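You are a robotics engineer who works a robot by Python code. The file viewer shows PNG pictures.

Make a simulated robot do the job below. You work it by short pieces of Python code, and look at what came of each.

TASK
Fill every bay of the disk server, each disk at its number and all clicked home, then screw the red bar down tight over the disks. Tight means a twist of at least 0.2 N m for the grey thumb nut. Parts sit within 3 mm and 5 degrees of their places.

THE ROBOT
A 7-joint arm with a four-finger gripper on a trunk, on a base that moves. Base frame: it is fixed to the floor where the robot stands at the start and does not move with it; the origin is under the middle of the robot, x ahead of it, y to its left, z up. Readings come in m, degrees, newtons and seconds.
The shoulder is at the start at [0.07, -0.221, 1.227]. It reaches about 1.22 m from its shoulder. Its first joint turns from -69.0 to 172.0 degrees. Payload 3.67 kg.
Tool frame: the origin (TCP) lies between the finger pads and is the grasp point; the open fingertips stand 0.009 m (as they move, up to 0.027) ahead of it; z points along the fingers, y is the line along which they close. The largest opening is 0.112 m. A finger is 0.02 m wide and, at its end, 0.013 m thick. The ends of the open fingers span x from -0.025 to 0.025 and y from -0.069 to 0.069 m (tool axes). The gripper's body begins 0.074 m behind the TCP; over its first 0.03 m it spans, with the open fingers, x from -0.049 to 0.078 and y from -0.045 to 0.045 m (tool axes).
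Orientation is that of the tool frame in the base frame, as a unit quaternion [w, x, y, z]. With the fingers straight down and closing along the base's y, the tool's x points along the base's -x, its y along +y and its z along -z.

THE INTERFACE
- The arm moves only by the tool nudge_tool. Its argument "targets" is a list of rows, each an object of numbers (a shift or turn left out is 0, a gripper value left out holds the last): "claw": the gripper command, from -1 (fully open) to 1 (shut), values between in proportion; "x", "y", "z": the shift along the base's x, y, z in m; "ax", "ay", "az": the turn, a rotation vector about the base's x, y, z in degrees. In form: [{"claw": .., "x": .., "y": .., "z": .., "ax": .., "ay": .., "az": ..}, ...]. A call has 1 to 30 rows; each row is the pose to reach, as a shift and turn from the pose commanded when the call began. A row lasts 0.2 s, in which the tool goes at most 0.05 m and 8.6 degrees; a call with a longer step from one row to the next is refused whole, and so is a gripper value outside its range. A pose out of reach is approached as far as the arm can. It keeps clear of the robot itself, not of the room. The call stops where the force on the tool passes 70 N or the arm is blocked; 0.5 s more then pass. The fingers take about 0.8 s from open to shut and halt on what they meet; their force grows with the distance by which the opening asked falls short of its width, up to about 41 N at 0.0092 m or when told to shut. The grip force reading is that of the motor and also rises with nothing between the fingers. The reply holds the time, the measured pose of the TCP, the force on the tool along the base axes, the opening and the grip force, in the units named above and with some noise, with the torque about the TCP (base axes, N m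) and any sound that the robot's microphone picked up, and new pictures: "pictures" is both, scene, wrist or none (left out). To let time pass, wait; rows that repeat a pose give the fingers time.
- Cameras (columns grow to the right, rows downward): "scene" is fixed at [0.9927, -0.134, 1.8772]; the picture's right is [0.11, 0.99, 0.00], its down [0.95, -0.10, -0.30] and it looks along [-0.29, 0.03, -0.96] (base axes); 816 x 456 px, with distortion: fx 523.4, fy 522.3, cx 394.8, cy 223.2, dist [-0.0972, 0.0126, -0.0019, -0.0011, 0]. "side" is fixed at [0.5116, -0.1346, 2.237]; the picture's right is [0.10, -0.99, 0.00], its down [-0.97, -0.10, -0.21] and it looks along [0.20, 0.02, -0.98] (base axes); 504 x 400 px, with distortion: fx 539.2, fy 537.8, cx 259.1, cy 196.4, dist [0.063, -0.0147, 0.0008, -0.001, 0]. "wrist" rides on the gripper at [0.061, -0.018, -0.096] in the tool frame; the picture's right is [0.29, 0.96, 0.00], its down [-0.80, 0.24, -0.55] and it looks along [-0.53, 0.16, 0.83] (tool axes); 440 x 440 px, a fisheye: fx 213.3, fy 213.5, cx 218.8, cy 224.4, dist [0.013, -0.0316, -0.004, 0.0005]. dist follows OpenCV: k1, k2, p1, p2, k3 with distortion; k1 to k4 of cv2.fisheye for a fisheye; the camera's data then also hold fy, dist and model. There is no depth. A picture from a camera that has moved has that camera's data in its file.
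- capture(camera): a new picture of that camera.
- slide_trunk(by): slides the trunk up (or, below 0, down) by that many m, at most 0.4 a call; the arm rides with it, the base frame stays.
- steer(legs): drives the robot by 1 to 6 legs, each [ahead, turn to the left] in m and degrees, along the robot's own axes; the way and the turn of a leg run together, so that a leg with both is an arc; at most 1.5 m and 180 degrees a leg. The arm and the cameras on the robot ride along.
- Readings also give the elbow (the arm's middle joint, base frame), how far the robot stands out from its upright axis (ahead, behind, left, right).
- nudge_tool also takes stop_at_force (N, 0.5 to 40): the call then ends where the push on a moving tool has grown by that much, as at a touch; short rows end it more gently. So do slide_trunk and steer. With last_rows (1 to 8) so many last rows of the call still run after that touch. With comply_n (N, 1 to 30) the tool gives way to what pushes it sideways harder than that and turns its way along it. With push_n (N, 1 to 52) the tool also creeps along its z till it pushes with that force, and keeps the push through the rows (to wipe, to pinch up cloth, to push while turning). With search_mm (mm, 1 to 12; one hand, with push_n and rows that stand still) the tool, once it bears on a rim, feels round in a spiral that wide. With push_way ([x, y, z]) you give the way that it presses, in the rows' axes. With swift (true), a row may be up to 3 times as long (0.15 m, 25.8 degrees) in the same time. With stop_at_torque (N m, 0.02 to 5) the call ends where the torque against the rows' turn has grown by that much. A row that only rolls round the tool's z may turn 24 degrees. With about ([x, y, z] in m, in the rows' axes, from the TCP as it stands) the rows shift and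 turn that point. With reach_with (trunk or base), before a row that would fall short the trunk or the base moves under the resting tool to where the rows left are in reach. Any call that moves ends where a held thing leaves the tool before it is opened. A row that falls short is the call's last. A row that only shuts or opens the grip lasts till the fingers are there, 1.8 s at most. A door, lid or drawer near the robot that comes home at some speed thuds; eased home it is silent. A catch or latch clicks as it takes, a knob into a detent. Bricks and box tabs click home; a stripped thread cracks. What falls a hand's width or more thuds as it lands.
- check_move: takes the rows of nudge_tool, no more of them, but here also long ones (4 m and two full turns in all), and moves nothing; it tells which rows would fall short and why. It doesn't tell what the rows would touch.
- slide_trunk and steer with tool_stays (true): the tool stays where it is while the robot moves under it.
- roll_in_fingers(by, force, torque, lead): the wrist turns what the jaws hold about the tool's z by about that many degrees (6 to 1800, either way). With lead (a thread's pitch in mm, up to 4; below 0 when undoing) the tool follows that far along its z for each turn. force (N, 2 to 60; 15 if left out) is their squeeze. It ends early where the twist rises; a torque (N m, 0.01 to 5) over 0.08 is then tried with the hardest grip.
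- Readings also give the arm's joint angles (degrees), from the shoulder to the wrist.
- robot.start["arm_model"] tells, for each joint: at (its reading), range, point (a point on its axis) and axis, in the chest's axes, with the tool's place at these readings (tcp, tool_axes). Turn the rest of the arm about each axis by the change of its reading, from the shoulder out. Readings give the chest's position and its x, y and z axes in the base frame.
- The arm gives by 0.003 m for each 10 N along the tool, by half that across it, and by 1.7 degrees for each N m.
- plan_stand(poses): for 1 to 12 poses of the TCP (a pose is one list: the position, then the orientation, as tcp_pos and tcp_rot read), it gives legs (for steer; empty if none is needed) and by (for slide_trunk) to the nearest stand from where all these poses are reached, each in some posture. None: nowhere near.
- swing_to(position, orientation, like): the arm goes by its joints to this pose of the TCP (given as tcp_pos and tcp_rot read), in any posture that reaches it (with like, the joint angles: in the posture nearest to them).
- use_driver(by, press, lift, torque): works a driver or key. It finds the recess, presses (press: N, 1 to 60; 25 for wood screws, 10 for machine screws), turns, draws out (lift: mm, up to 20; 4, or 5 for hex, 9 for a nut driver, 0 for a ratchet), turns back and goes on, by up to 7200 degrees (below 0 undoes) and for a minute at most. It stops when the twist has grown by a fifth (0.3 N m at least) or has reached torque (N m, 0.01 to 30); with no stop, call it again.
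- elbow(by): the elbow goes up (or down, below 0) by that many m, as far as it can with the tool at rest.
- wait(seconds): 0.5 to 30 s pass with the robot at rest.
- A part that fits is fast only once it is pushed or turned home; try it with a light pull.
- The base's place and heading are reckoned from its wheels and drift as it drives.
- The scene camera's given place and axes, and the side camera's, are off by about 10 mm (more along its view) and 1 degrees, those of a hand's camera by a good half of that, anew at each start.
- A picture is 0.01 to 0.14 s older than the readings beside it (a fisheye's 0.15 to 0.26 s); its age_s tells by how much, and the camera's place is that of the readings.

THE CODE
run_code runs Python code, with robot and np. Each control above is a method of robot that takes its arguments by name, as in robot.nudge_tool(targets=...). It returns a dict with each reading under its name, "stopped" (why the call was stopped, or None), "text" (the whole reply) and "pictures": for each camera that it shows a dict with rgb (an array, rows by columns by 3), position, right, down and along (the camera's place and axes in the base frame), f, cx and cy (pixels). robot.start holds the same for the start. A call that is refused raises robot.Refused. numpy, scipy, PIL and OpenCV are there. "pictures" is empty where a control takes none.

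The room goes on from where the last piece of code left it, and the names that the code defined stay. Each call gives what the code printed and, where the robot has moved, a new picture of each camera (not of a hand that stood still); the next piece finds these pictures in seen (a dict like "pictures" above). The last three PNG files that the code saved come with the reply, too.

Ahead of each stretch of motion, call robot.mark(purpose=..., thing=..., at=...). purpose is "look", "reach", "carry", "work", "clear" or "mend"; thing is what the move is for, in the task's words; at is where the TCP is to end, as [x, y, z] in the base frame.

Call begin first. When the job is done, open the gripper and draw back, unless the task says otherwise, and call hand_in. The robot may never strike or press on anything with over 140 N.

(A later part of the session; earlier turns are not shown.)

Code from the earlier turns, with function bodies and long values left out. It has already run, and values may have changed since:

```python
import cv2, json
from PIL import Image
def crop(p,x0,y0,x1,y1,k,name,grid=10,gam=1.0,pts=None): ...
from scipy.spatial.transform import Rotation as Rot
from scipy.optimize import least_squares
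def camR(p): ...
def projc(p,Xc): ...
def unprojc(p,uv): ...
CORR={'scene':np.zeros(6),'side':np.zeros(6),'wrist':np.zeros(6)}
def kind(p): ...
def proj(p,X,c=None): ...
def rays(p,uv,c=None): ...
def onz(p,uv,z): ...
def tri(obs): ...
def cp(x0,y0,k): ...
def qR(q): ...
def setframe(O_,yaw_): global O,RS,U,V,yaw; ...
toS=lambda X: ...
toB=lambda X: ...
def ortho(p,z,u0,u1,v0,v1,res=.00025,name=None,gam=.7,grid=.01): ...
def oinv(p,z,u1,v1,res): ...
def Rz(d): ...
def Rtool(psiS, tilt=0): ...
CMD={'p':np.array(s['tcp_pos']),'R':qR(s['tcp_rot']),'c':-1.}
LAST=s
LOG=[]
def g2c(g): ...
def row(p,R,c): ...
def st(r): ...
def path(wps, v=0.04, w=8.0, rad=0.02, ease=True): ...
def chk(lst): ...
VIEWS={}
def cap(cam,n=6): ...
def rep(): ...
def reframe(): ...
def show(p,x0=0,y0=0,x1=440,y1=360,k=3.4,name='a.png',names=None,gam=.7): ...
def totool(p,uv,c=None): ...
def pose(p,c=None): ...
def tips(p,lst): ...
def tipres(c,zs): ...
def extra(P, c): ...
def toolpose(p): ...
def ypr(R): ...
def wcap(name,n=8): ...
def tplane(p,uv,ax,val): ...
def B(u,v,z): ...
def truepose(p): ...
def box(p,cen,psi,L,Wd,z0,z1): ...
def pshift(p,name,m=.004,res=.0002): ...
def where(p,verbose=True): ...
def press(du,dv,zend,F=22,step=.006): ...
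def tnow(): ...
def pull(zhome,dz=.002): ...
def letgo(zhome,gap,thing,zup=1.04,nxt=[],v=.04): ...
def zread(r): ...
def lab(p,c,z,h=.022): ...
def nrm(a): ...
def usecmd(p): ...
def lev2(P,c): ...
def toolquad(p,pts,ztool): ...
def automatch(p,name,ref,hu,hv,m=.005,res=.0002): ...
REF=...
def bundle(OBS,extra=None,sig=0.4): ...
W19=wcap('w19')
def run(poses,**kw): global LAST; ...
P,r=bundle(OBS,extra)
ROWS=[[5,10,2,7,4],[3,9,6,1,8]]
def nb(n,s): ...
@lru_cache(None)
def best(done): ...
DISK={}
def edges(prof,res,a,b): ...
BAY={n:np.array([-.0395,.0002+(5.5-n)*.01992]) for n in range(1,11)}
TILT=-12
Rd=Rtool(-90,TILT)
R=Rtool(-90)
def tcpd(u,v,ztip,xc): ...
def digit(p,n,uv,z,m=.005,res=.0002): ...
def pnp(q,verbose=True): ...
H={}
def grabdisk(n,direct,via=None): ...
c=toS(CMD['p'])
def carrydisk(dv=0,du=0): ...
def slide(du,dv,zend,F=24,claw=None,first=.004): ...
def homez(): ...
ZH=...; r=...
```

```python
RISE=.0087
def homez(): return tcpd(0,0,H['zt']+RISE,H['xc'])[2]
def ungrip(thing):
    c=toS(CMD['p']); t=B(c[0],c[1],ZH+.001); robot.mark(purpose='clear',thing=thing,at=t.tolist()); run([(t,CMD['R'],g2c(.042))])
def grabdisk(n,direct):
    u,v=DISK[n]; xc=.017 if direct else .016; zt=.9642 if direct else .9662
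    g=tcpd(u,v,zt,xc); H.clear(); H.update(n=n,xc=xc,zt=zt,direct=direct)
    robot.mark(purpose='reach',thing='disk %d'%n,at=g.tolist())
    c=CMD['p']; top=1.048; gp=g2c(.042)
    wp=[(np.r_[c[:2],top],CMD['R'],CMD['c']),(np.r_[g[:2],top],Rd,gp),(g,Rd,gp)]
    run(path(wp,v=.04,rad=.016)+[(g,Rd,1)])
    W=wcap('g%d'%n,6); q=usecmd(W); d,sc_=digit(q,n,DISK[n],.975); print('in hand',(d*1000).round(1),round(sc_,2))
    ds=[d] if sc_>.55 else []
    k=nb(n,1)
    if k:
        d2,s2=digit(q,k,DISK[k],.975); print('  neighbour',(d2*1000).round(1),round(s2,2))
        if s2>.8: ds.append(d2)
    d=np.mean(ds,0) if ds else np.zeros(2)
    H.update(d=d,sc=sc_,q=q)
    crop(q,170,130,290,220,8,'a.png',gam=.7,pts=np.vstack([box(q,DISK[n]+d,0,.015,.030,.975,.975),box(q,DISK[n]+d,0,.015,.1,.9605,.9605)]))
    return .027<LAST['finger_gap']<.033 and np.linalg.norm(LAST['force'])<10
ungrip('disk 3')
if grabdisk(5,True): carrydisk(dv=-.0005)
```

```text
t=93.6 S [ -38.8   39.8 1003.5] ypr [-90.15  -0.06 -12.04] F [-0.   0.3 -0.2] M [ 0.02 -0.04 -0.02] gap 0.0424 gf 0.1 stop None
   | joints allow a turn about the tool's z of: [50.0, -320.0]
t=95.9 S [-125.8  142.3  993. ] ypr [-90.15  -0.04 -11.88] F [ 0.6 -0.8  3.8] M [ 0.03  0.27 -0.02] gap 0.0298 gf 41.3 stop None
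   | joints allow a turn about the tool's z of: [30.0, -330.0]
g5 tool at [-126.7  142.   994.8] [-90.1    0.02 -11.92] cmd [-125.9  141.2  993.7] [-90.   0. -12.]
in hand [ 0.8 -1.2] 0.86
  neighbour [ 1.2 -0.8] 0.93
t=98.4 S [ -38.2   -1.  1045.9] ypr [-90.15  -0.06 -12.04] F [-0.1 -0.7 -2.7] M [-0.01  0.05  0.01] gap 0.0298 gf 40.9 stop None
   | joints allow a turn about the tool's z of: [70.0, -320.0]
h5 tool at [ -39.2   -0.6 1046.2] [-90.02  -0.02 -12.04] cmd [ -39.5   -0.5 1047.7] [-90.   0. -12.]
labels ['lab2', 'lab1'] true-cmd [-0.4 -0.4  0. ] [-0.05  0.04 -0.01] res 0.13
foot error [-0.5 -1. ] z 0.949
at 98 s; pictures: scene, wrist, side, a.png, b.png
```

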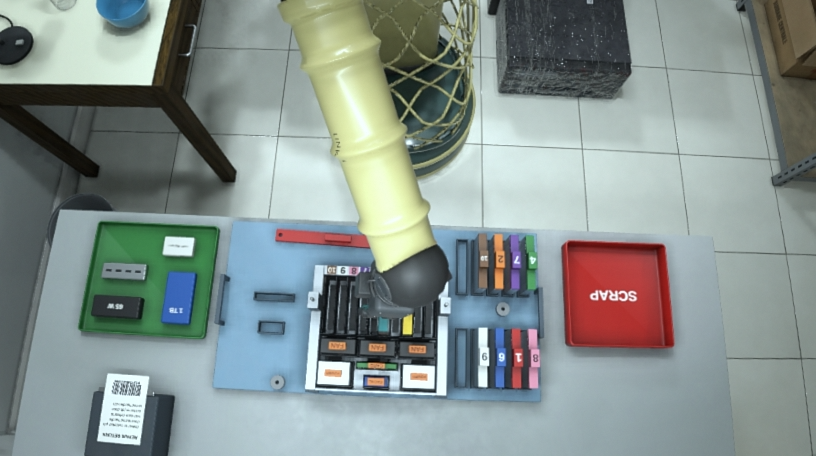

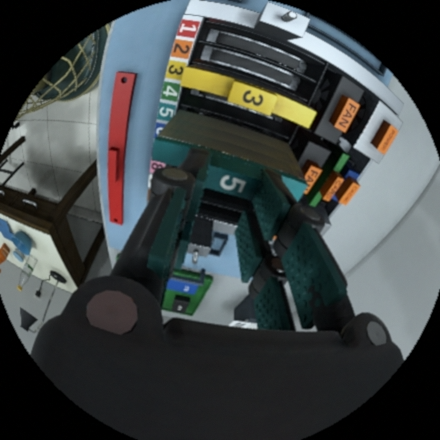

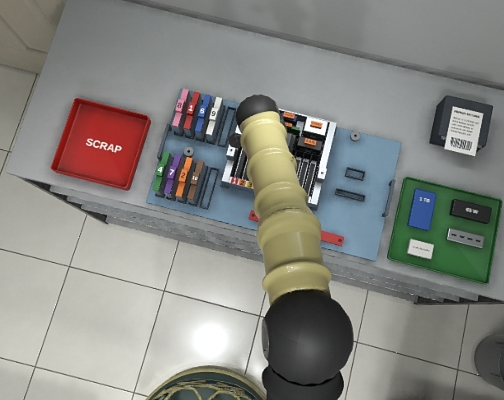

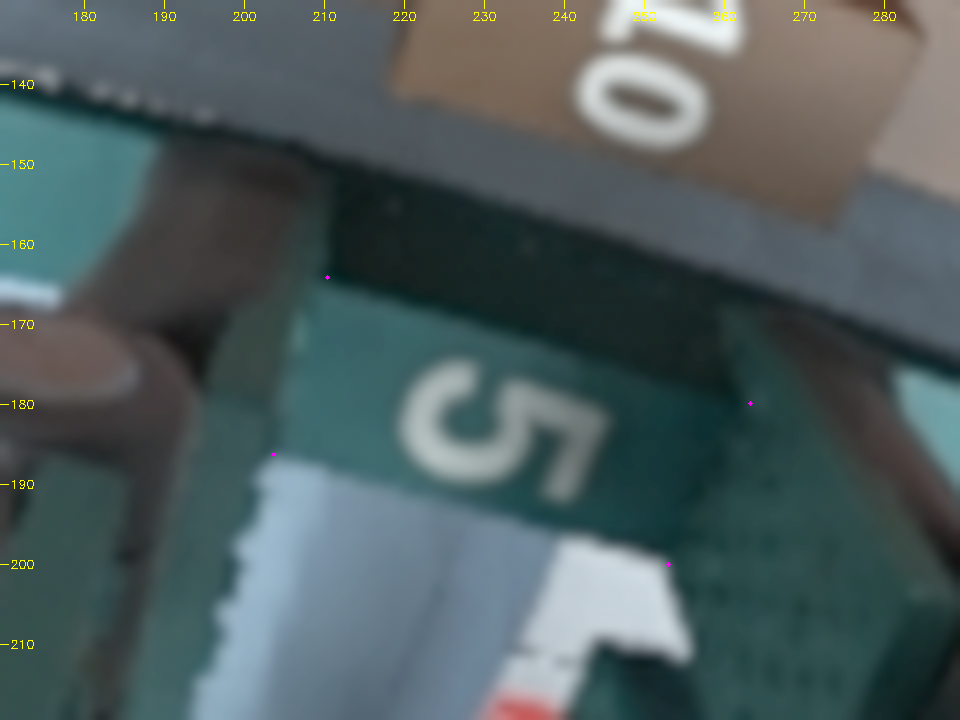

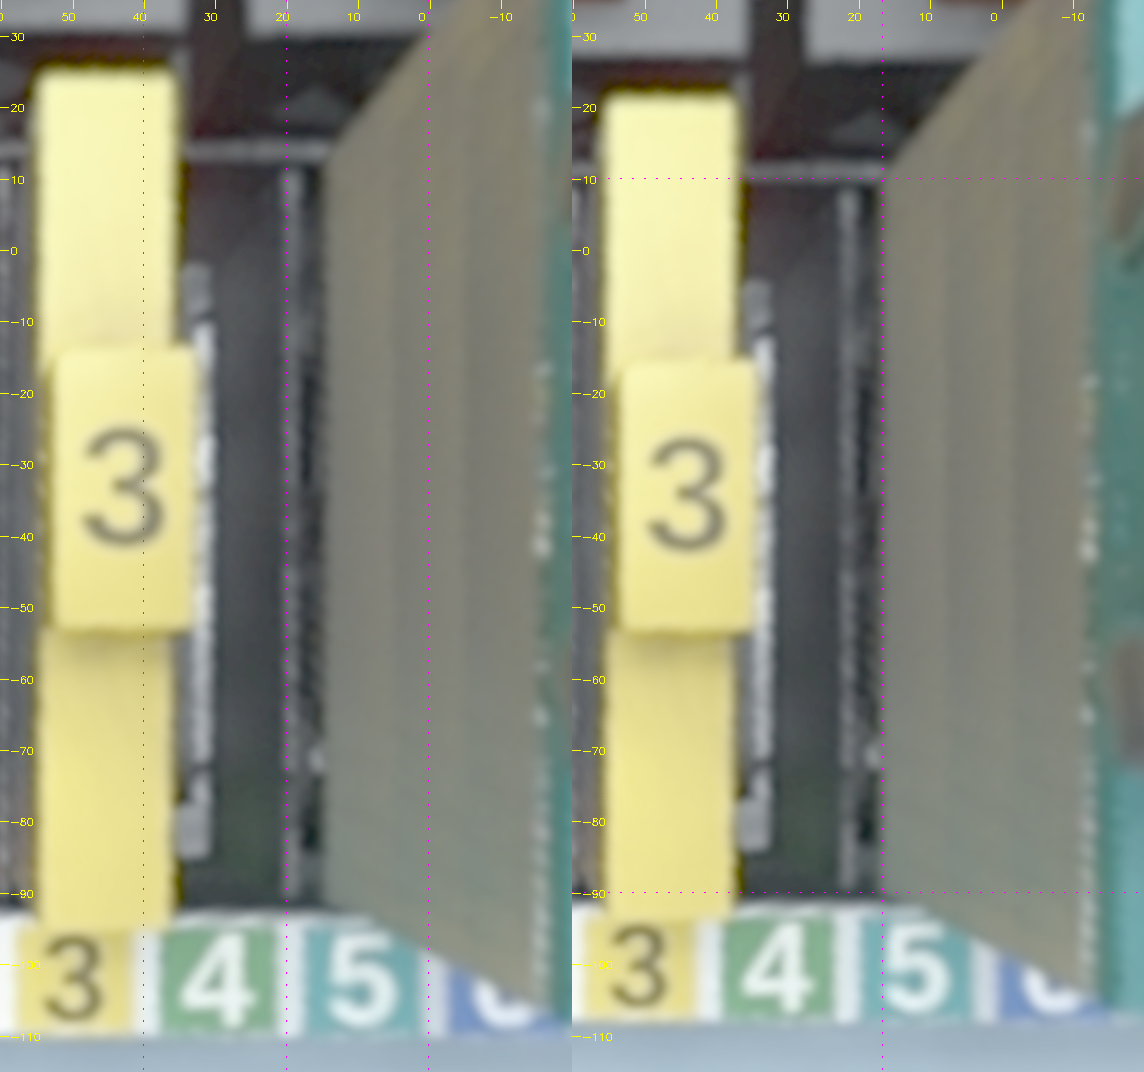

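```python
DONE=[3]
def direct_in(du,dv):
    global ZH
    n=H['n']; robot.mark(purpose='work',thing='disk %d'%n,at=np.r_[CMD['p'][:2],homez()].tolist())
    r=slide(du,dv,homez()-.011,F=25)
    print('home',homez()); assert 'snap' in r['text']
    ZH=zread(r); r=pull(ZH,.003); assert r['force'][2]<-3.5
    DONE.append(n)
def pnp(q,verbose=True):
    obs=[]
    for n,(ref,hu,hv) in REF.items():
        if not n.startswith('lab'): continue
        uv,sc_,d=automatch(q,n,ref,hu,hv)
        if sc_>.88 and np.abs(d).max()<.0045: obs.append((n,P[n],uv))
    for n in DONE:
        if n==H.get('n'): continue
        d,sc_=digit(q,n,BAY[n],.9837)
        if sc_>.8 and np.abs(d).max()<.0045: obs.append(('d%d'%n,B(*BAY[n],.9837),proj(q,B(*(BAY[n]+d),.9837))[0]))
    if len(obs)<2: print('too few labels',[o[0] for o in obs]); return q,np.zeros(3),np.zeros(3)
    X=np.array([o[1] for o in obs]); uv=np.array([o[2] for o in obs]); pri=np.r_[[.001]*3,[np.radians(.2)]*3]
    sg=np.array([[.3] if o[0][0]=='l' else [.6] for o in obs])
    r=least_squares(lambda d:np.r_[d/pri,((proj(q,X,CORR['wrist']+d)-uv)/sg).ravel()],np.zeros(6),x_scale=1e-3,loss='soft_l1')
    q=dict(q); q['dc']=r.x; t,Rt=truepose(q)
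    dt=(t-q['tcp'])@RS; dr=Rot.from_matrix(Rt@q['Rt'].T).as_rotvec()@RS
    if verbose: print('labels',[o[0] for o in obs],'true-cmd',(dt*1000).round(1),np.degrees(dr).round(2),'res',(r.fun[6:].reshape(-1,2)*sg).ravel().round(1))
    return q,dt,dr
print(pnp(usecmd(VIEWS['h5']))[1:])
direct_in(0,.0002)
ungrip('disk 5')
if grabdisk(9,False): carrydisk(dv=-.0003)
```

```text
labels ['lab2', 'lab1'] true-cmd [-0.4 -0.4  0. ] [-0.05  0.04 -0.01] res [-0.1 -0.1  0.1  0.1]
(array([-0.0004, -0.0004,  0.    ]), array([-0.0008,  0.0007, -0.0001]))
t=101.5 S [ -38.8    0.  1002.9] ypr [-89.98   0.02 -11.8 ] F [-1.  -0.2  3.3] M [ 0.11  0.02 -0.06] gap 0.0298 gf 40.9 stop stopped in row 8: the force on the tool changed by as much as was asked; the commanded pose now lies on the row's line, as far along as the tool got
   | joints allow a turn about the tool's z of: [70.0, -320.0]
   | heard: snap
   | stopped in row 8: the force on the tool changed by as much as was asked; the commanded pose now lies on the row's line, as far along as the tool got
home 1.0023554101633478
t=102.1 S [ -38.8    0.  1002.9] ypr [-89.98   0.02 -11.8 ] F [-1.7  0.8 -7.6] M [ 0.12 -0.1   0.03] gap 0.0298 gf 40.5 stop None
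   | joints allow a turn about the tool's z of: [70.0, -320.0]
after pull [ -40.5   -0.9 1003.5]
t=102.9 S [ -38.9    0.1 1002.8] ypr [-90.07  -0.   -12.29] F [ 0.1  0.2 -0.2] M [ 0.01 -0.02 -0.03] gap 0.0425 gf 0.0 stop None
   | joints allow a turn about the tool's z of: [70.0, -320.0]
t=106.2 S [ 44.7 170.2 994.2] ypr [-90.05   0.16 -12.31] F [-0.4  0.   0.4] M [-0.    0.01 -0.01] gap 0.0297 gf 41.0 stop None
   | joints allow a turn about the tool's z of: [60.0, -310.0]
g9 tool at [ 42.5 170.8 993.3] [-90.07   0.07 -12.29] cmd [ 43.9 170.6 995.4] [-90.   0. -12.]
in hand [ 0.6 -2.8] 0.95
  neighbour [ 1.2 -2. ] 0.93
t=109.3 S [ -38.1  -76.7 1049.7] ypr [-90.07  -0.   -12.29] F [ 0.4 -0.1 -2.2] M [ 0.04  0.04 -0.03] gap 0.0297 gf 40.3 stop None
   | joints allow a turn about the tool's z of: [80.0, -310.0]
h9 tool at [ -40.   -77.3 1050.2] [-90.14   0.06 -12.25] cmd [ -39.5  -77.6 1049.4] [-90.   0. -12.]
labels ['lab6', 'lab7', 'lab8', 'd5'] true-cmd [-0.7 -0.9 -0.7] [-0.04  0.01 -0.04] res [ 0.1 -0.1  0.1  0.  -0.1  0.  -0.9  0.2]
foot error [-0.7 -1.2] z 0.9483
at 109 s; pictures: scene, wrist, side, a.png, b.png
```

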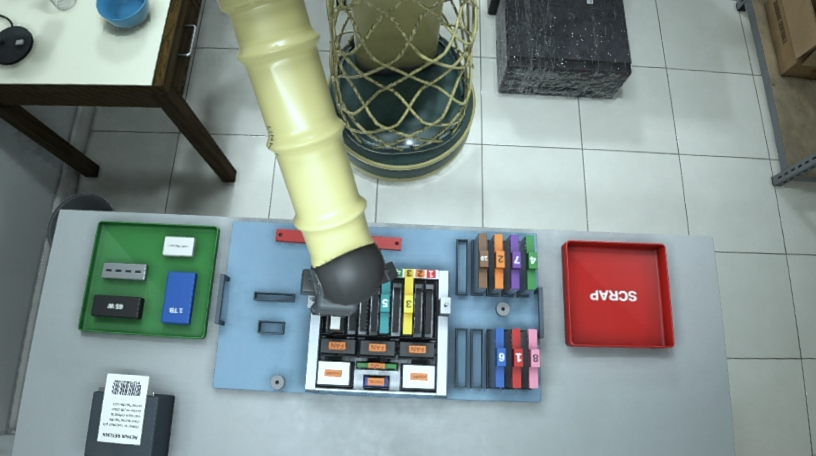

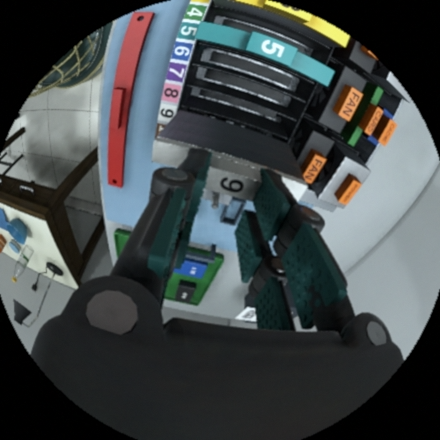

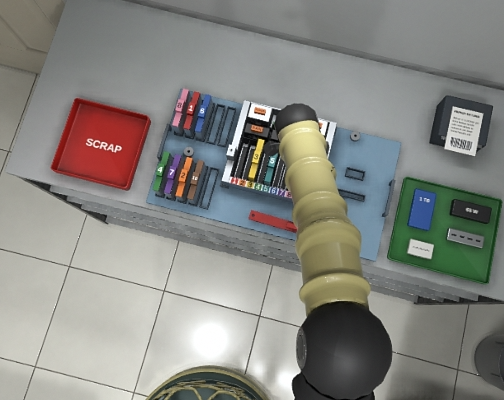

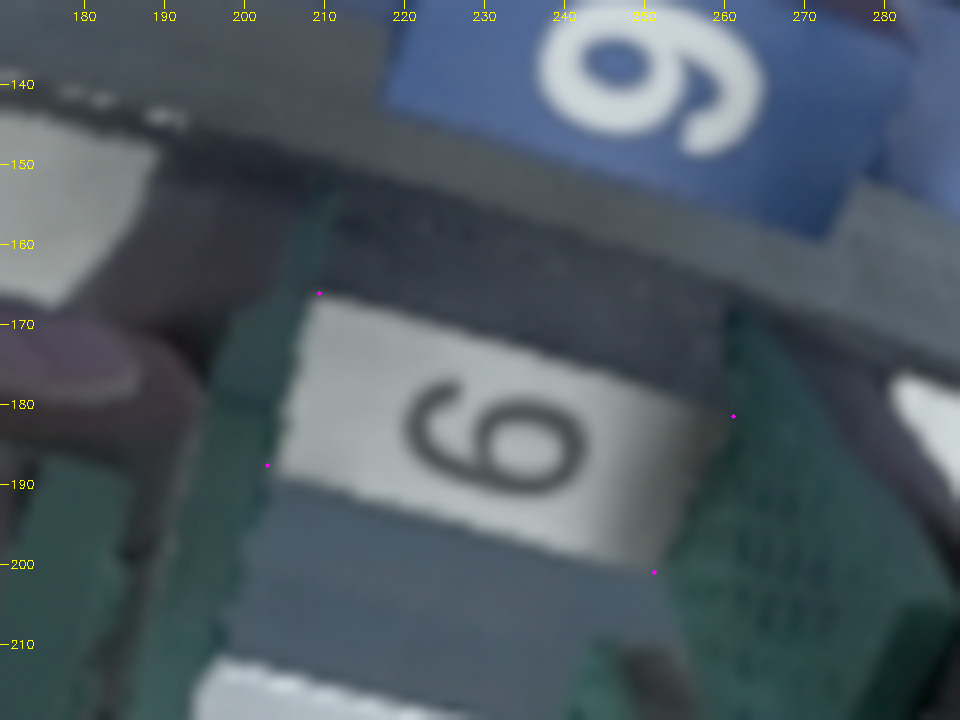

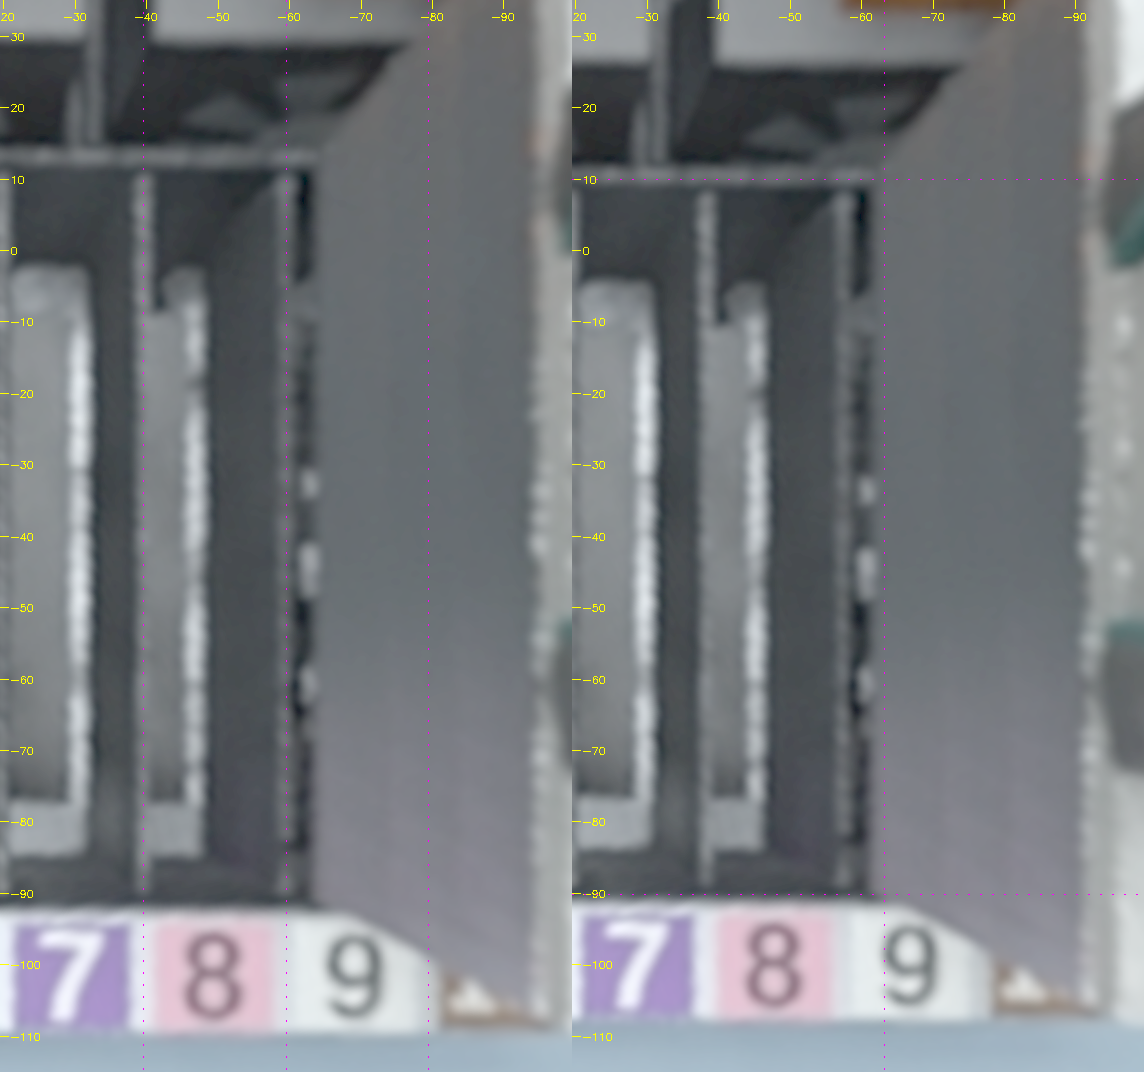

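```python
def twostep(du,dv,rel,dv2=0):
    global ZH
    n=H['n']; hz=homez(); robot.mark(purpose='work',thing='disk %d'%n,at=np.r_[CMD['p'][:2],hz-.004].tolist())
    r=slide(du,dv,hz+rel,F=6); print('home',hz)
    c=toS(CMD['p'])
    if c[2]>hz+rel+.006: print('stopped early'); return False
    gp=g2c(.040); zs=np.linspace(c[2],hz-.017,5)[1:]
    r=run([(CMD['p'].copy(),Rd,gp)]+[(B(c[0],c[1]+dv2,z),Rd,gp) for z in zs],stop_at_force=25)
    ZH=zread(r); print('pressed to',ZH)
    if 'snap' in r['text'] or 'snap' in LOG[-2]['text']: DONE.append(n); return True
    return False
print(twostep(.0003,-.0010,.004))
Wp=wcap('p9',4); crop(Wp,120,60,340,260,5.5,'a.png',gam=.7)
```

```text
t=111.3 S [ -39.5  -80.5 1006.9] ypr [-90.05   0.16 -12.31] F [-2.7  0.6 -3.6] M [-0.05  0.13 -0.02] gap 0.0297 gf 40.2 stop None
   | joints allow a turn about the tool's z of: [80.0, -310.0]
home 1.00414749847253
t=113.2 S [ -38.   -78.1 1002.1] ypr [-89.99  -0.06 -11.88] F [-0.2 -0.4  5.7] M [ 0.09  0.04 -0.03] gap 0.0402 gf 0.1 stop stopped in row 5: the force on the tool changed by as much as was asked; the commanded pose now lies on the row's line, as far along as the tool got
   | joints allow a turn about the tool's z of: [80.0, -310.0]
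   | heard: snap
   | stopped in row 5: the force on the tool changed by as much as was asked; the commanded pose now lies on the row's line, as far along as the tool got
pressed to 1.0023155498298981
True
p9 tool at [ -39.5  -78.6 1002.7] [-89.9   -0.   -11.98] cmd [ -39.2  -78.6 1002.1] [-90.   0. -12.]
at 113 s; pictures: scene, wrist, side, a.png
```

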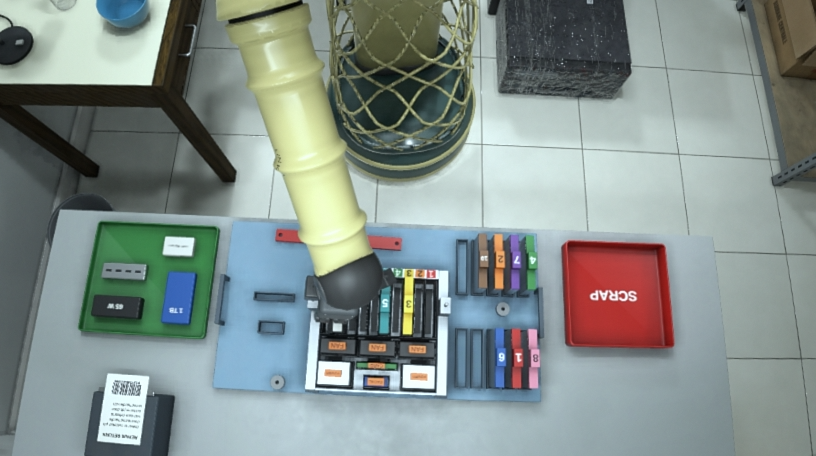

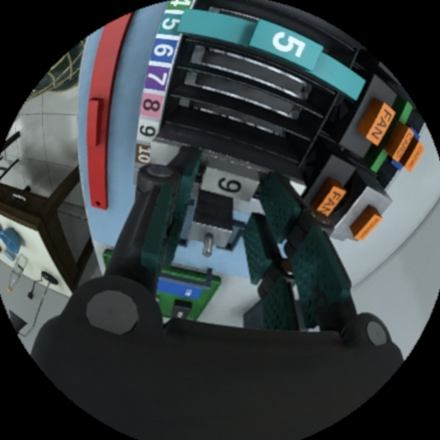

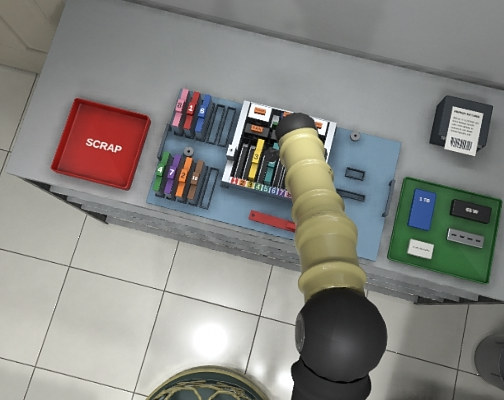

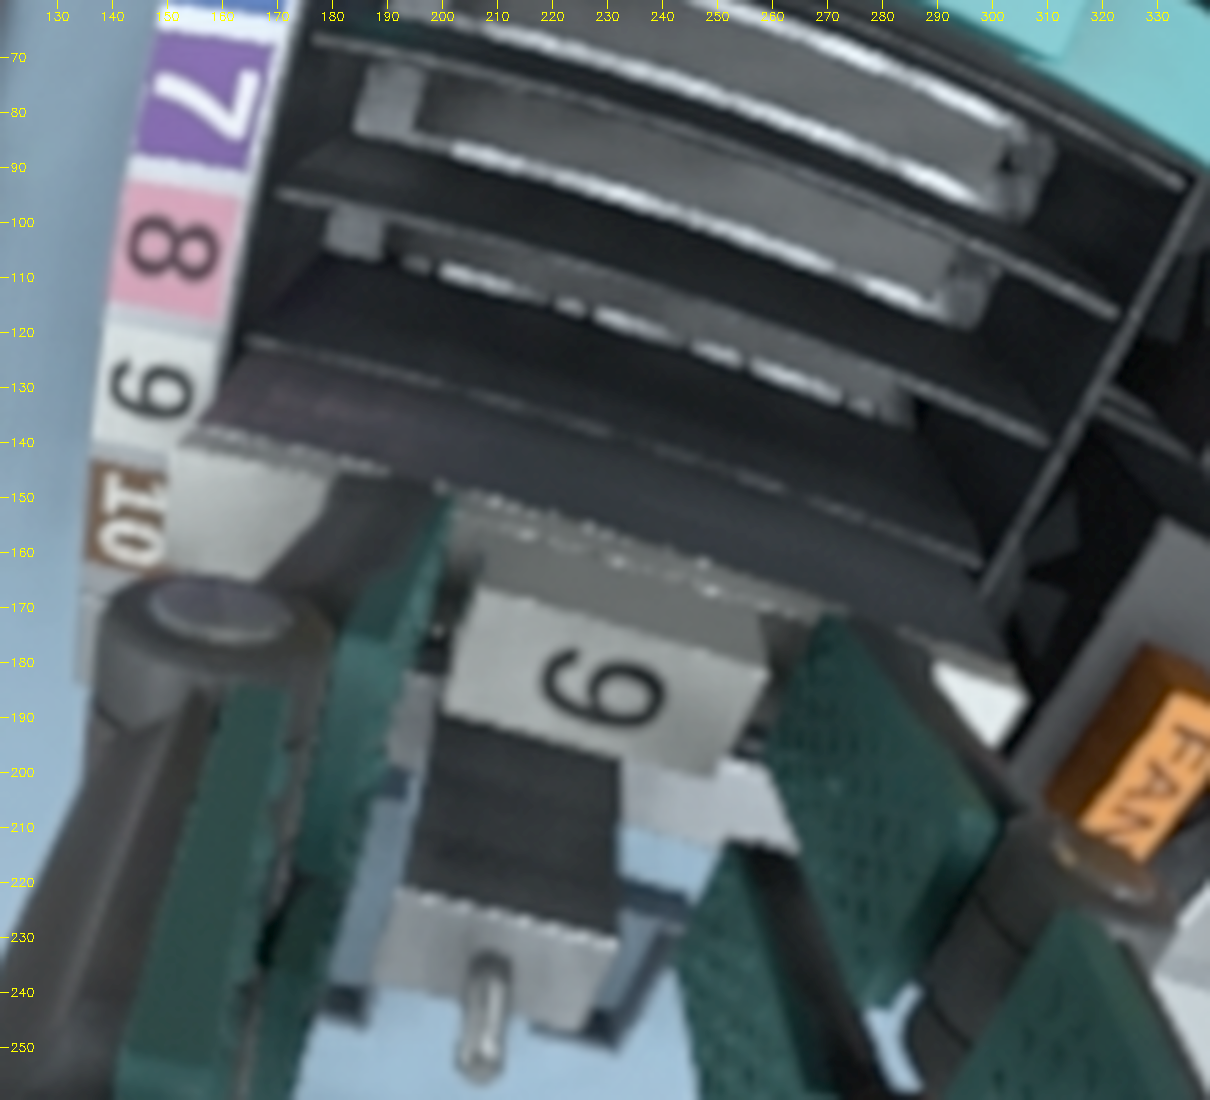

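```python
def rackpnp(q,n):
    obs=[]; k=n
    while k:
        d,sc_=digit(q,k,DISK[k],.975)
        if sc_>(.55 if k==n else .85) and np.abs(d).max()<.0045: obs.append((k,B(*DISK[k],.975),proj(q,B(*(DISK[k]+d),.975))[0],d))
        k=nb(k,1)
    if not obs: return np.array([0,.0005,0])
    X=np.array([o[1] for o in obs]); uv=np.array([o[2] for o in obs]); pri=np.r_[[.0015]*3,[np.radians(.15)]*3]
    sg=np.array([[3.,.4] if o[0]==n else [.4,.4] for o in obs])*0+.4
    def f(d):
        q2=dict(q); q2['dc']=d; t,_=truepose(q2); dt=(t-q['tcp'])@RS
        return np.r_[(dt-[0,.0005,0])/[.001,.0007,.0015],d[3:]/pri[3:],((proj(q,X,CORR['wrist']+d)-uv)/sg).ravel()]
    r=least_squares(f,np.zeros(6),x_scale=1e-3,loss='soft_l1'); q2=dict(q); q2['dc']=r.x; t,Rt=truepose(q2); dt=(t-q['tcp'])@RS
    print('rack',[(o[0],(o[3]*1000).round(1).tolist()) for o in obs],'hand true-cmd',(dt*1000).round(1)); return dt
def grabdisk(n,direct,xc=None):
    u,v=DISK[n]; xc=xc or (.018 if direct else .016); zt=.9655 if direct else .9675
    g=tcpd(u,v,zt,xc); H.clear(); H.update(n=n,xc=xc,zt=zt,direct=direct)
    robot.mark(purpose='reach',thing='disk %d'%n,at=g.tolist())
    c=CMD['p']; top=1.052; gp=g2c(.042)
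    wp=[(np.r_[c[:2],top],CMD['R'],CMD['c']),(np.r_[g[:2],top],Rd,gp),(g,Rd,gp)]
    run(path(wp,v=.04,rad=.016)+[(g,Rd,1)])
    W=wcap('g%d'%n,6); q=usecmd(W); dt=rackpnp(q,n)
    H.update(d=-dt[:2],dz=dt[2],q=q)
    crop(q,170,130,290,220,6,'a.png',gam=.7)
    return .027<LAST['finger_gap']<.033 and np.linalg.norm(LAST['force'])<10
def carrydisk(dv=0,du=0):
    n=H['n']; u,v=BAY[n]; d=H['d']; c=CMD['p']; ZL=c[2]
    hov=tcpd(u+du,v-d[1]+dv,H['zt']+.054,H['xc'])
    robot.mark(purpose='carry',thing='disk %d'%n,at=(hov-[0,0,.045]).tolist())
    top=ZL+.124
    run(path([(np.r_[c[:2],top],Rd,1),(np.r_[hov[:2],top],Rd,1),(hov,Rd,1)],v=.04,rad=.024))
    W=wcap('h%d'%n,6); q=usecmd(W); q,dt,dr=pnp(q)
    lever=np.array([0,0,-.095]); foot=np.r_[u+du,v+dv,.895+.054-H['dz']]+dt+np.cross(dr,lever)
    print('foot error',((foot[:2]-BAY[n])*1000).round(1),'z',foot[2].round(4)); H.update(foot=foot,qh=q,hov=hov)
    ims=[]
    for z,lines in ((.9415,[v+.00996,v+.02988]),(.9693,[v+.0124,v+.0274]),(foot[2]+.0655,[foot[1]+.0075,foot[1]-.0075])):
        im=ortho(q,z,-.115,.035,v-.03,v+.04,.00015,gam=.5)
        for l in lines:
            x=int((v+.04-l)/.00015); im[::12,x]=(255,0,255); im[1::12,x]=(255,0,255)
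        ims.append(im)
    Image.fromarray(np.hstack(ims)).save('b.png')
if grabdisk(6,True): carrydisk(dv=.0003)
```

```text
t=116.2 S [ 44.2 198.  993.4] ypr [-90.    -0.16 -12.11] F [0.1 0.3 2. ] M [ 0.03 -0.03  0.03] gap 0.0301 gf 40.6 stop None
   | joints allow a turn about the tool's z of: [50.0, -300.0]
g6 tool at [ 43.6 198.  993.7] [-90.06  -0.17 -12.16] cmd [ 43.9 197.5 995.2] [-90.   0. -12.]
rack [(6, [0.6, -1.2]), (1, [0.6, -0.6]), (8, [0.8, 0.0])] hand true-cmd [-0.3  0.  -1.8]
t=119.2 S [ -39.3  -21.5 1047.5] ypr [-90.07  -0.   -12.29] F [-0.5  0.2 -2.6] M [-0.03 -0.02  0.02] gap 0.0301 gf 41.1 stop None
   | joints allow a turn about the tool's z of: [70.0, -310.0]
h6 tool at [ -41.5  -21.2 1048.4] [-89.97   0.08 -12.35] cmd [ -39.5  -21.5 1049.2] [-90.   0. -12.]
labels ['lab2', 'd5', 'd9'] true-cmd [-0.4 -1.3 -2.4] [-0.03  0.13  0.18] res [-0.1  0.2 -0.2 -0.2  0.5 -0.4]
foot error [-0.6 -1.1] z 0.9484
at 119 s; pictures: scene, wrist, side, a.png, b.png
```

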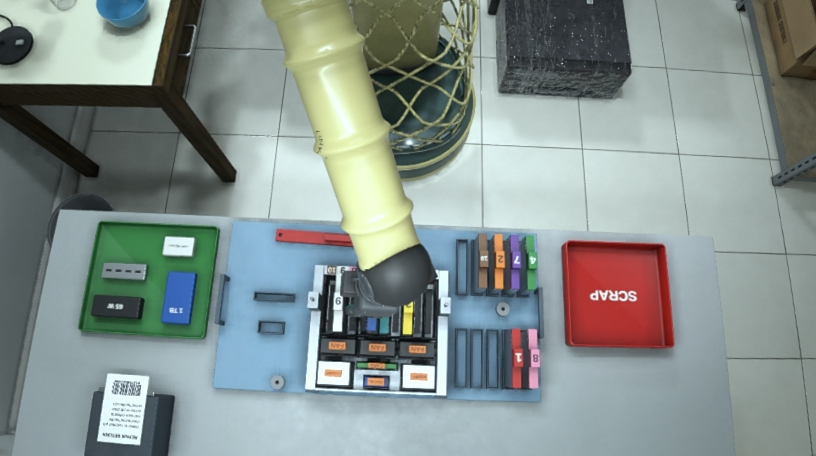

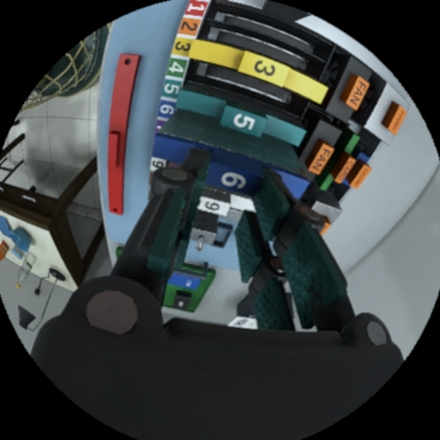

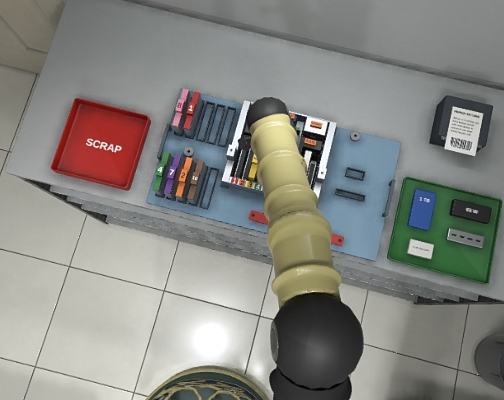

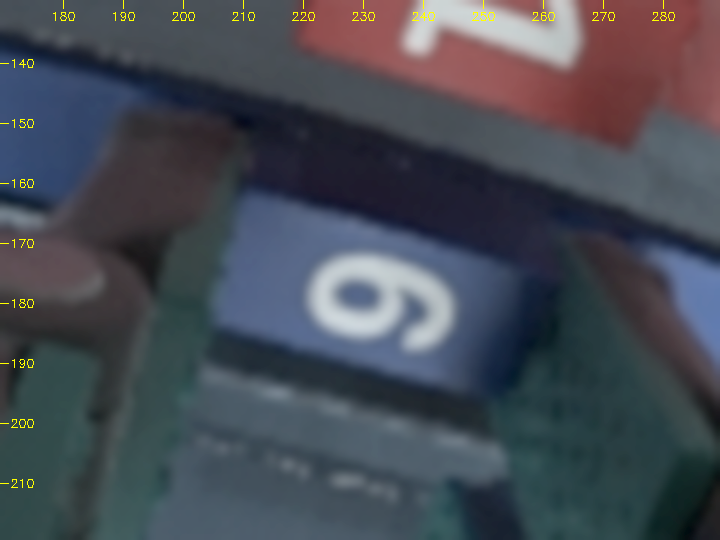

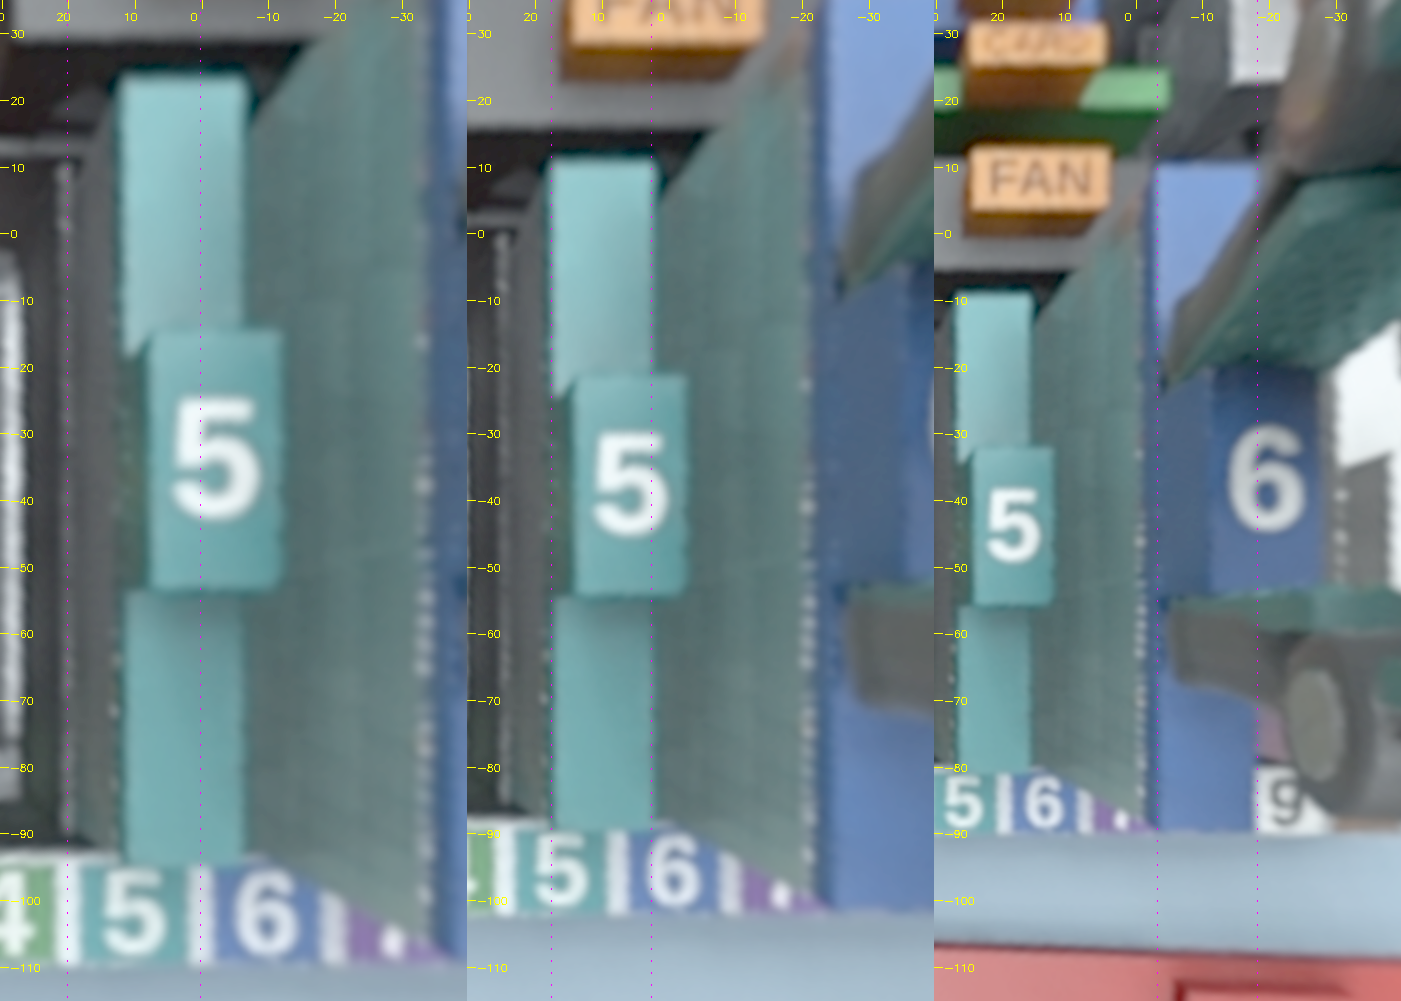

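```python
CMD['p']=CMD['p']+[0,0,-.0012]
direct_in(.0002,.0008)
ungrip('disk 6')
if grabdisk(1,False): carrydisk(dv=.0005)
```

```text
t=121.9 S [ -39.6  -21.9 1004.2] ypr [-90.07   0.02 -11.97] F [-2.  -5.  19.8] M [-0.02  0.13  0.01] gap 0.0301 gf 40.7 stop None
   | joints allow a turn about the tool's z of: [70.0, -320.0]
   | heard: snap
home 1.0038633218541655
t=122.6 S [ -39.6  -21.9 1004.3] ypr [-90.07   0.01 -12.13] F [-1.2 -0.4 -5.6] M [-0.04 -0.07  0.01] gap 0.0301 gf 40.2 stop None
   | joints allow a turn about the tool's z of: [70.0, -320.0]
   | heard: pop
after pull [ -40.2  -21.  1004.1]
t=123.9 S [ -39.2  -19.9 1003.9] ypr [-90.05   0.16 -12.31] F [-0.2  0.4  0.4] M [-0.03 -0.01  0.  ] gap 0.0423 gf 0.0 stop None
   | joints allow a turn about the tool's z of: [70.0, -320.0]
t=127.2 S [ 45.3 229.3 996.1] ypr [-90.07  -0.   -12.29] F [ 2.2 -0.4  0.9] M [ 0.04 -0.07 -0.04] gap 0.0301 gf 41.2 stop None
   | joints allow a turn about the tool's z of: [50.0, -300.0]
g1 tool at [ 43.2 229.6 996.5] [-90.08  -0.08 -12.29] cmd [ 43.9 228.4 996.7] [-90.   0. -12.]
rack [(1, [0.0, -1.6]), (8, [0.2, -1.0])] hand true-cmd [ 0.2  0.6 -1.5]
t=129.9 S [ -37.6   79.6 1050.4] ypr [-90.07  -0.01 -12.45] F [-0.5  0.2 -2.1] M [-0.01  0.02  0.01] gap 0.0301 gf 41.3 stop None
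   | joints allow a turn about the tool's z of: [60.0, -320.0]
h1 tool at [ -39.4   80.1 1050.2] [-90.14   0.02 -12.33] cmd [ -39.5   80.8 1050.7] [-90.   0. -12.]
labels ['lab1', 'd5', 'd6'] true-cmd [ 0.5 -1.3 -1.3] [-0.01  0.01  0.1 ] res [-0.   0.2 -0.1 -0.1  0.3 -0.8]
foot error [ 0.5 -0.8] z 0.9491
at 130 s; pictures: scene, wrist, side, a.png, b.png
```

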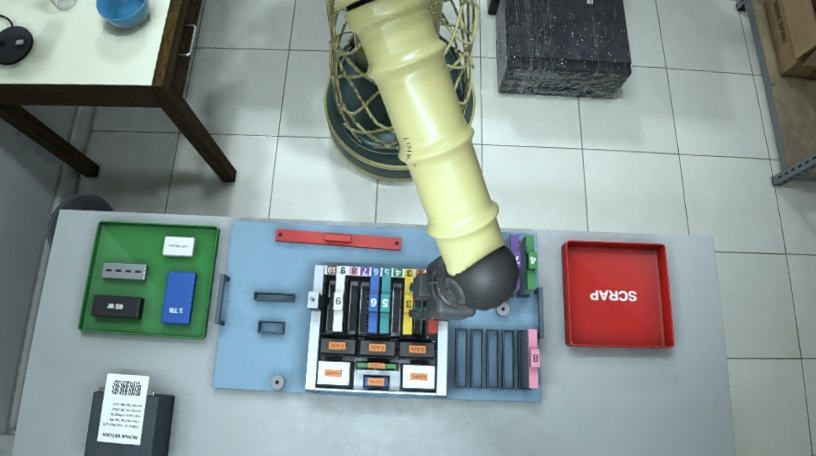

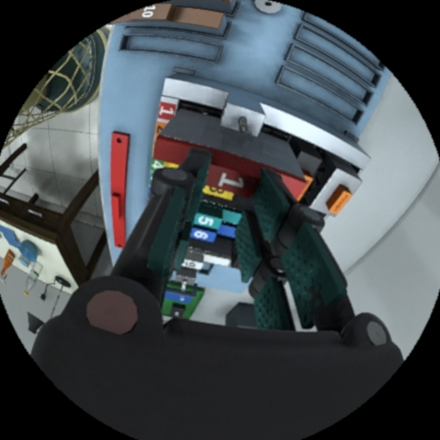

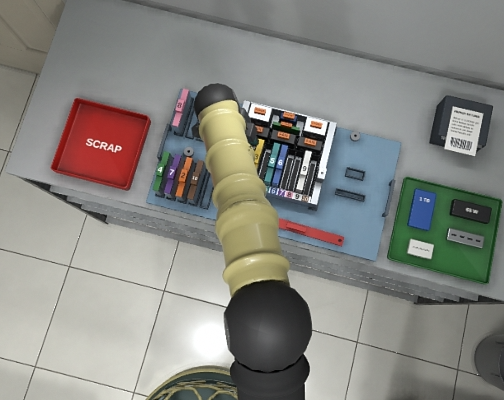

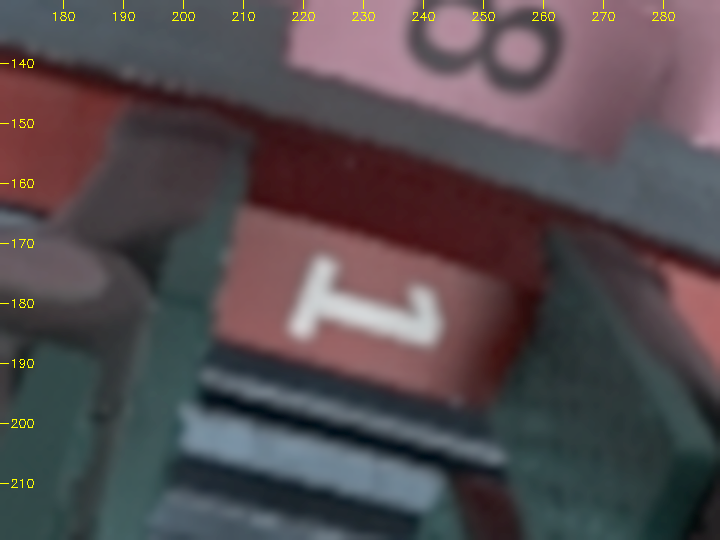

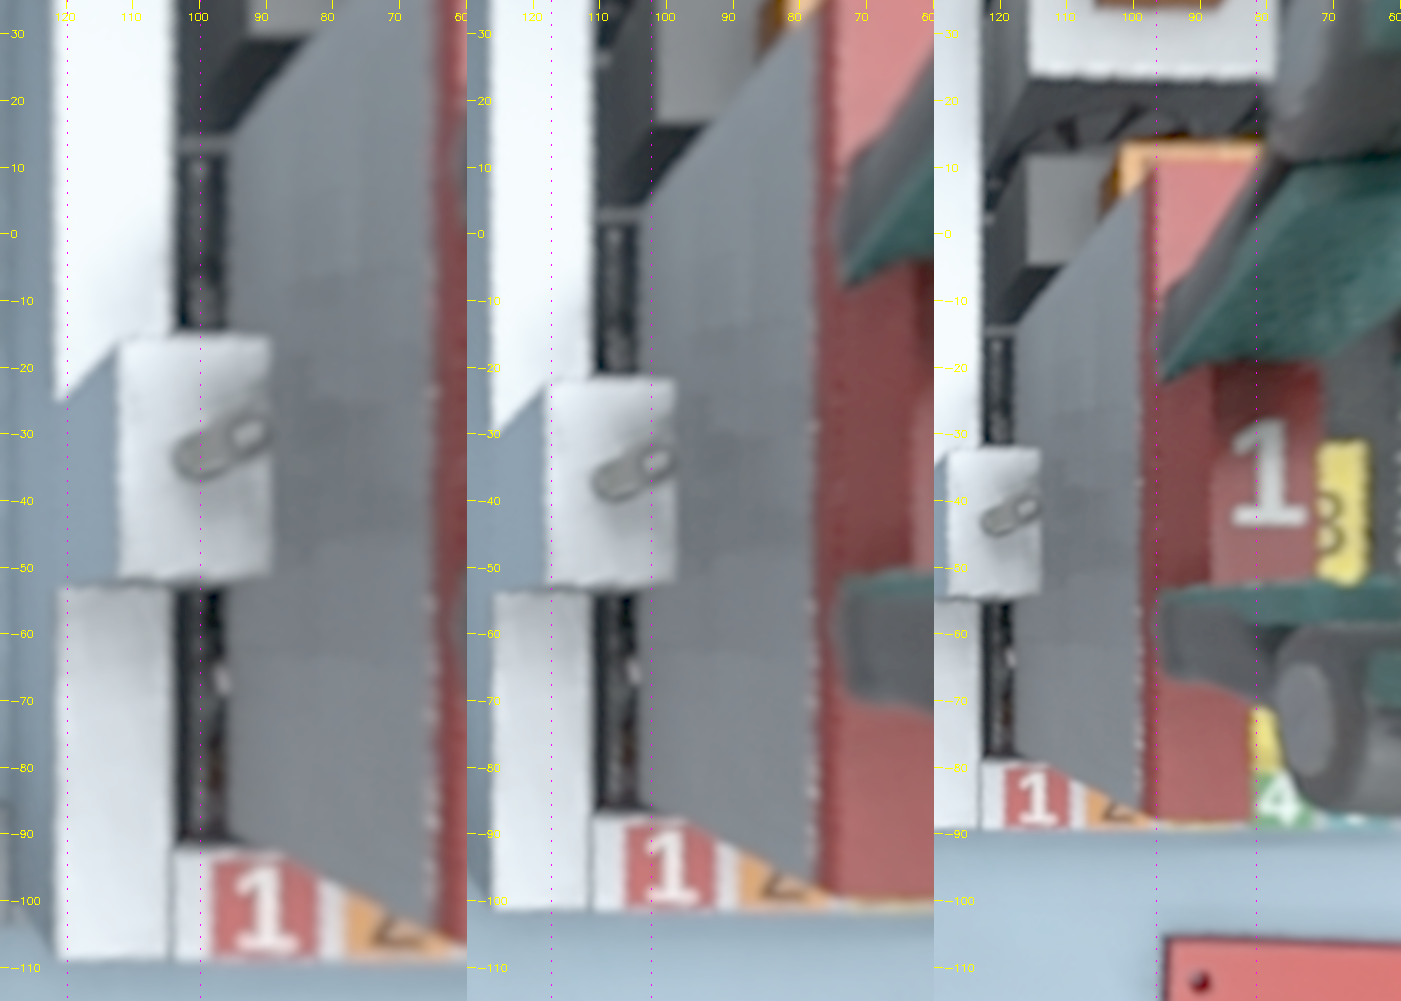

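```python
DONE.remove(6)
def heard(r): return [l for l in r['text'].split('\n') if l.startswith('heard')]
def tug(depth,dz=.0018):
    # from the press on the shoulders: up to a shallow grip on the tab, then a light pull
    c=toS(CMD['p']); z=ZP+(.0129-depth)+.0005
    robot.mark(purpose='work',thing='disk %d'%H['n'],at=B(c[0],c[1],z).tolist())
    r0=run([(B(c[0],c[1],z),Rd,g2c(.036)),(B(c[0],c[1],z),Rd,g2c(.036)),(B(c[0],c[1],z),Rd,1)])
    f0=r0['force'][2]; d=dz+max(0,f0-1)*.0003
    r=run([(B(c[0],c[1],z+d),Rd,1)]*3); print('pull',f0,r['force'][2],heard(r0),heard(r))
    return r
ok=twostep(-.0003,.0001,.0045)
ZP=toS(CMD['p'])[2]+max(0,LAST['force'][2])*.0003*(LAST['stopped'] is not None)
print(ok,ZP,ZH)
if ok and LAST['stopped']:
    r=tug(.006); Wp=wcap('t1',4); crop(Wp,150,110,310,250,7,'a.png',gam=.6)
```

```text
t=132.0 S [ -40.3   81.4 1008.3] ypr [-90.07  -0.01 -12.45] F [ 0.6 -0.1 -1.7] M [-0.05 -0.06  0.  ] gap 0.0301 gf 40.4 stop None
   | joints allow a turn about the tool's z of: [60.0, -320.0]
home 1.0054474984725301
t=134.0 S [ -38.9   79.9 1003. ] ypr [-90.08  -0.05 -11.89] F [0.1 0.5 4.2] M [0.05 0.03 0.01] gap 0.0399 gf 0.1 stop stopped in row 5: the force on the tool changed by as much as was asked; the commanded pose now lies on the row's line, as far along as the tool got
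   | joints allow a turn about the tool's z of: [60.0, -320.0]
   | heard: snap
   | stopped in row 5: the force on the tool changed by as much as was asked; the commanded pose now lies on the row's line, as far along as the tool got
pressed to 1.0031906947288933
True 1.00426 1.0031906947288933
t=135.1 S [ -38.8   81.7 1008.9] ypr [-90.1   -0.25 -12.36] F [1.2 0.3 0.7] M [ 0.1   0.03 -0.05] gap 0.0301 gf 40.9 stop None
   | mean force: [1.28, 0.0, 0.65]
   | joints allow a turn about the tool's z of: [60.0, -320.0]
t=135.8 S [ -38.8   81.7 1008.9] ypr [-90.1   -0.25 -12.36] F [ 3.1  0.5 -3. ] M [ 0.07 -0.04 -0.01] gap 0.0301 gf 40.6 stop None
   | mean force: [2.85, 0.87, -3.27]
   | joints allow a turn about the tool's z of: [60.0, -320.0]
pull 0.7 -3.0 [] []
t1 tool at [ -40.    80.7 1011.9] [-90.08  -0.04 -12.26] cmd [ -39.8   80.9 1013.5] [-90.   0. -12.]
at 136 s; pictures: scene, wrist, side, a.png
```

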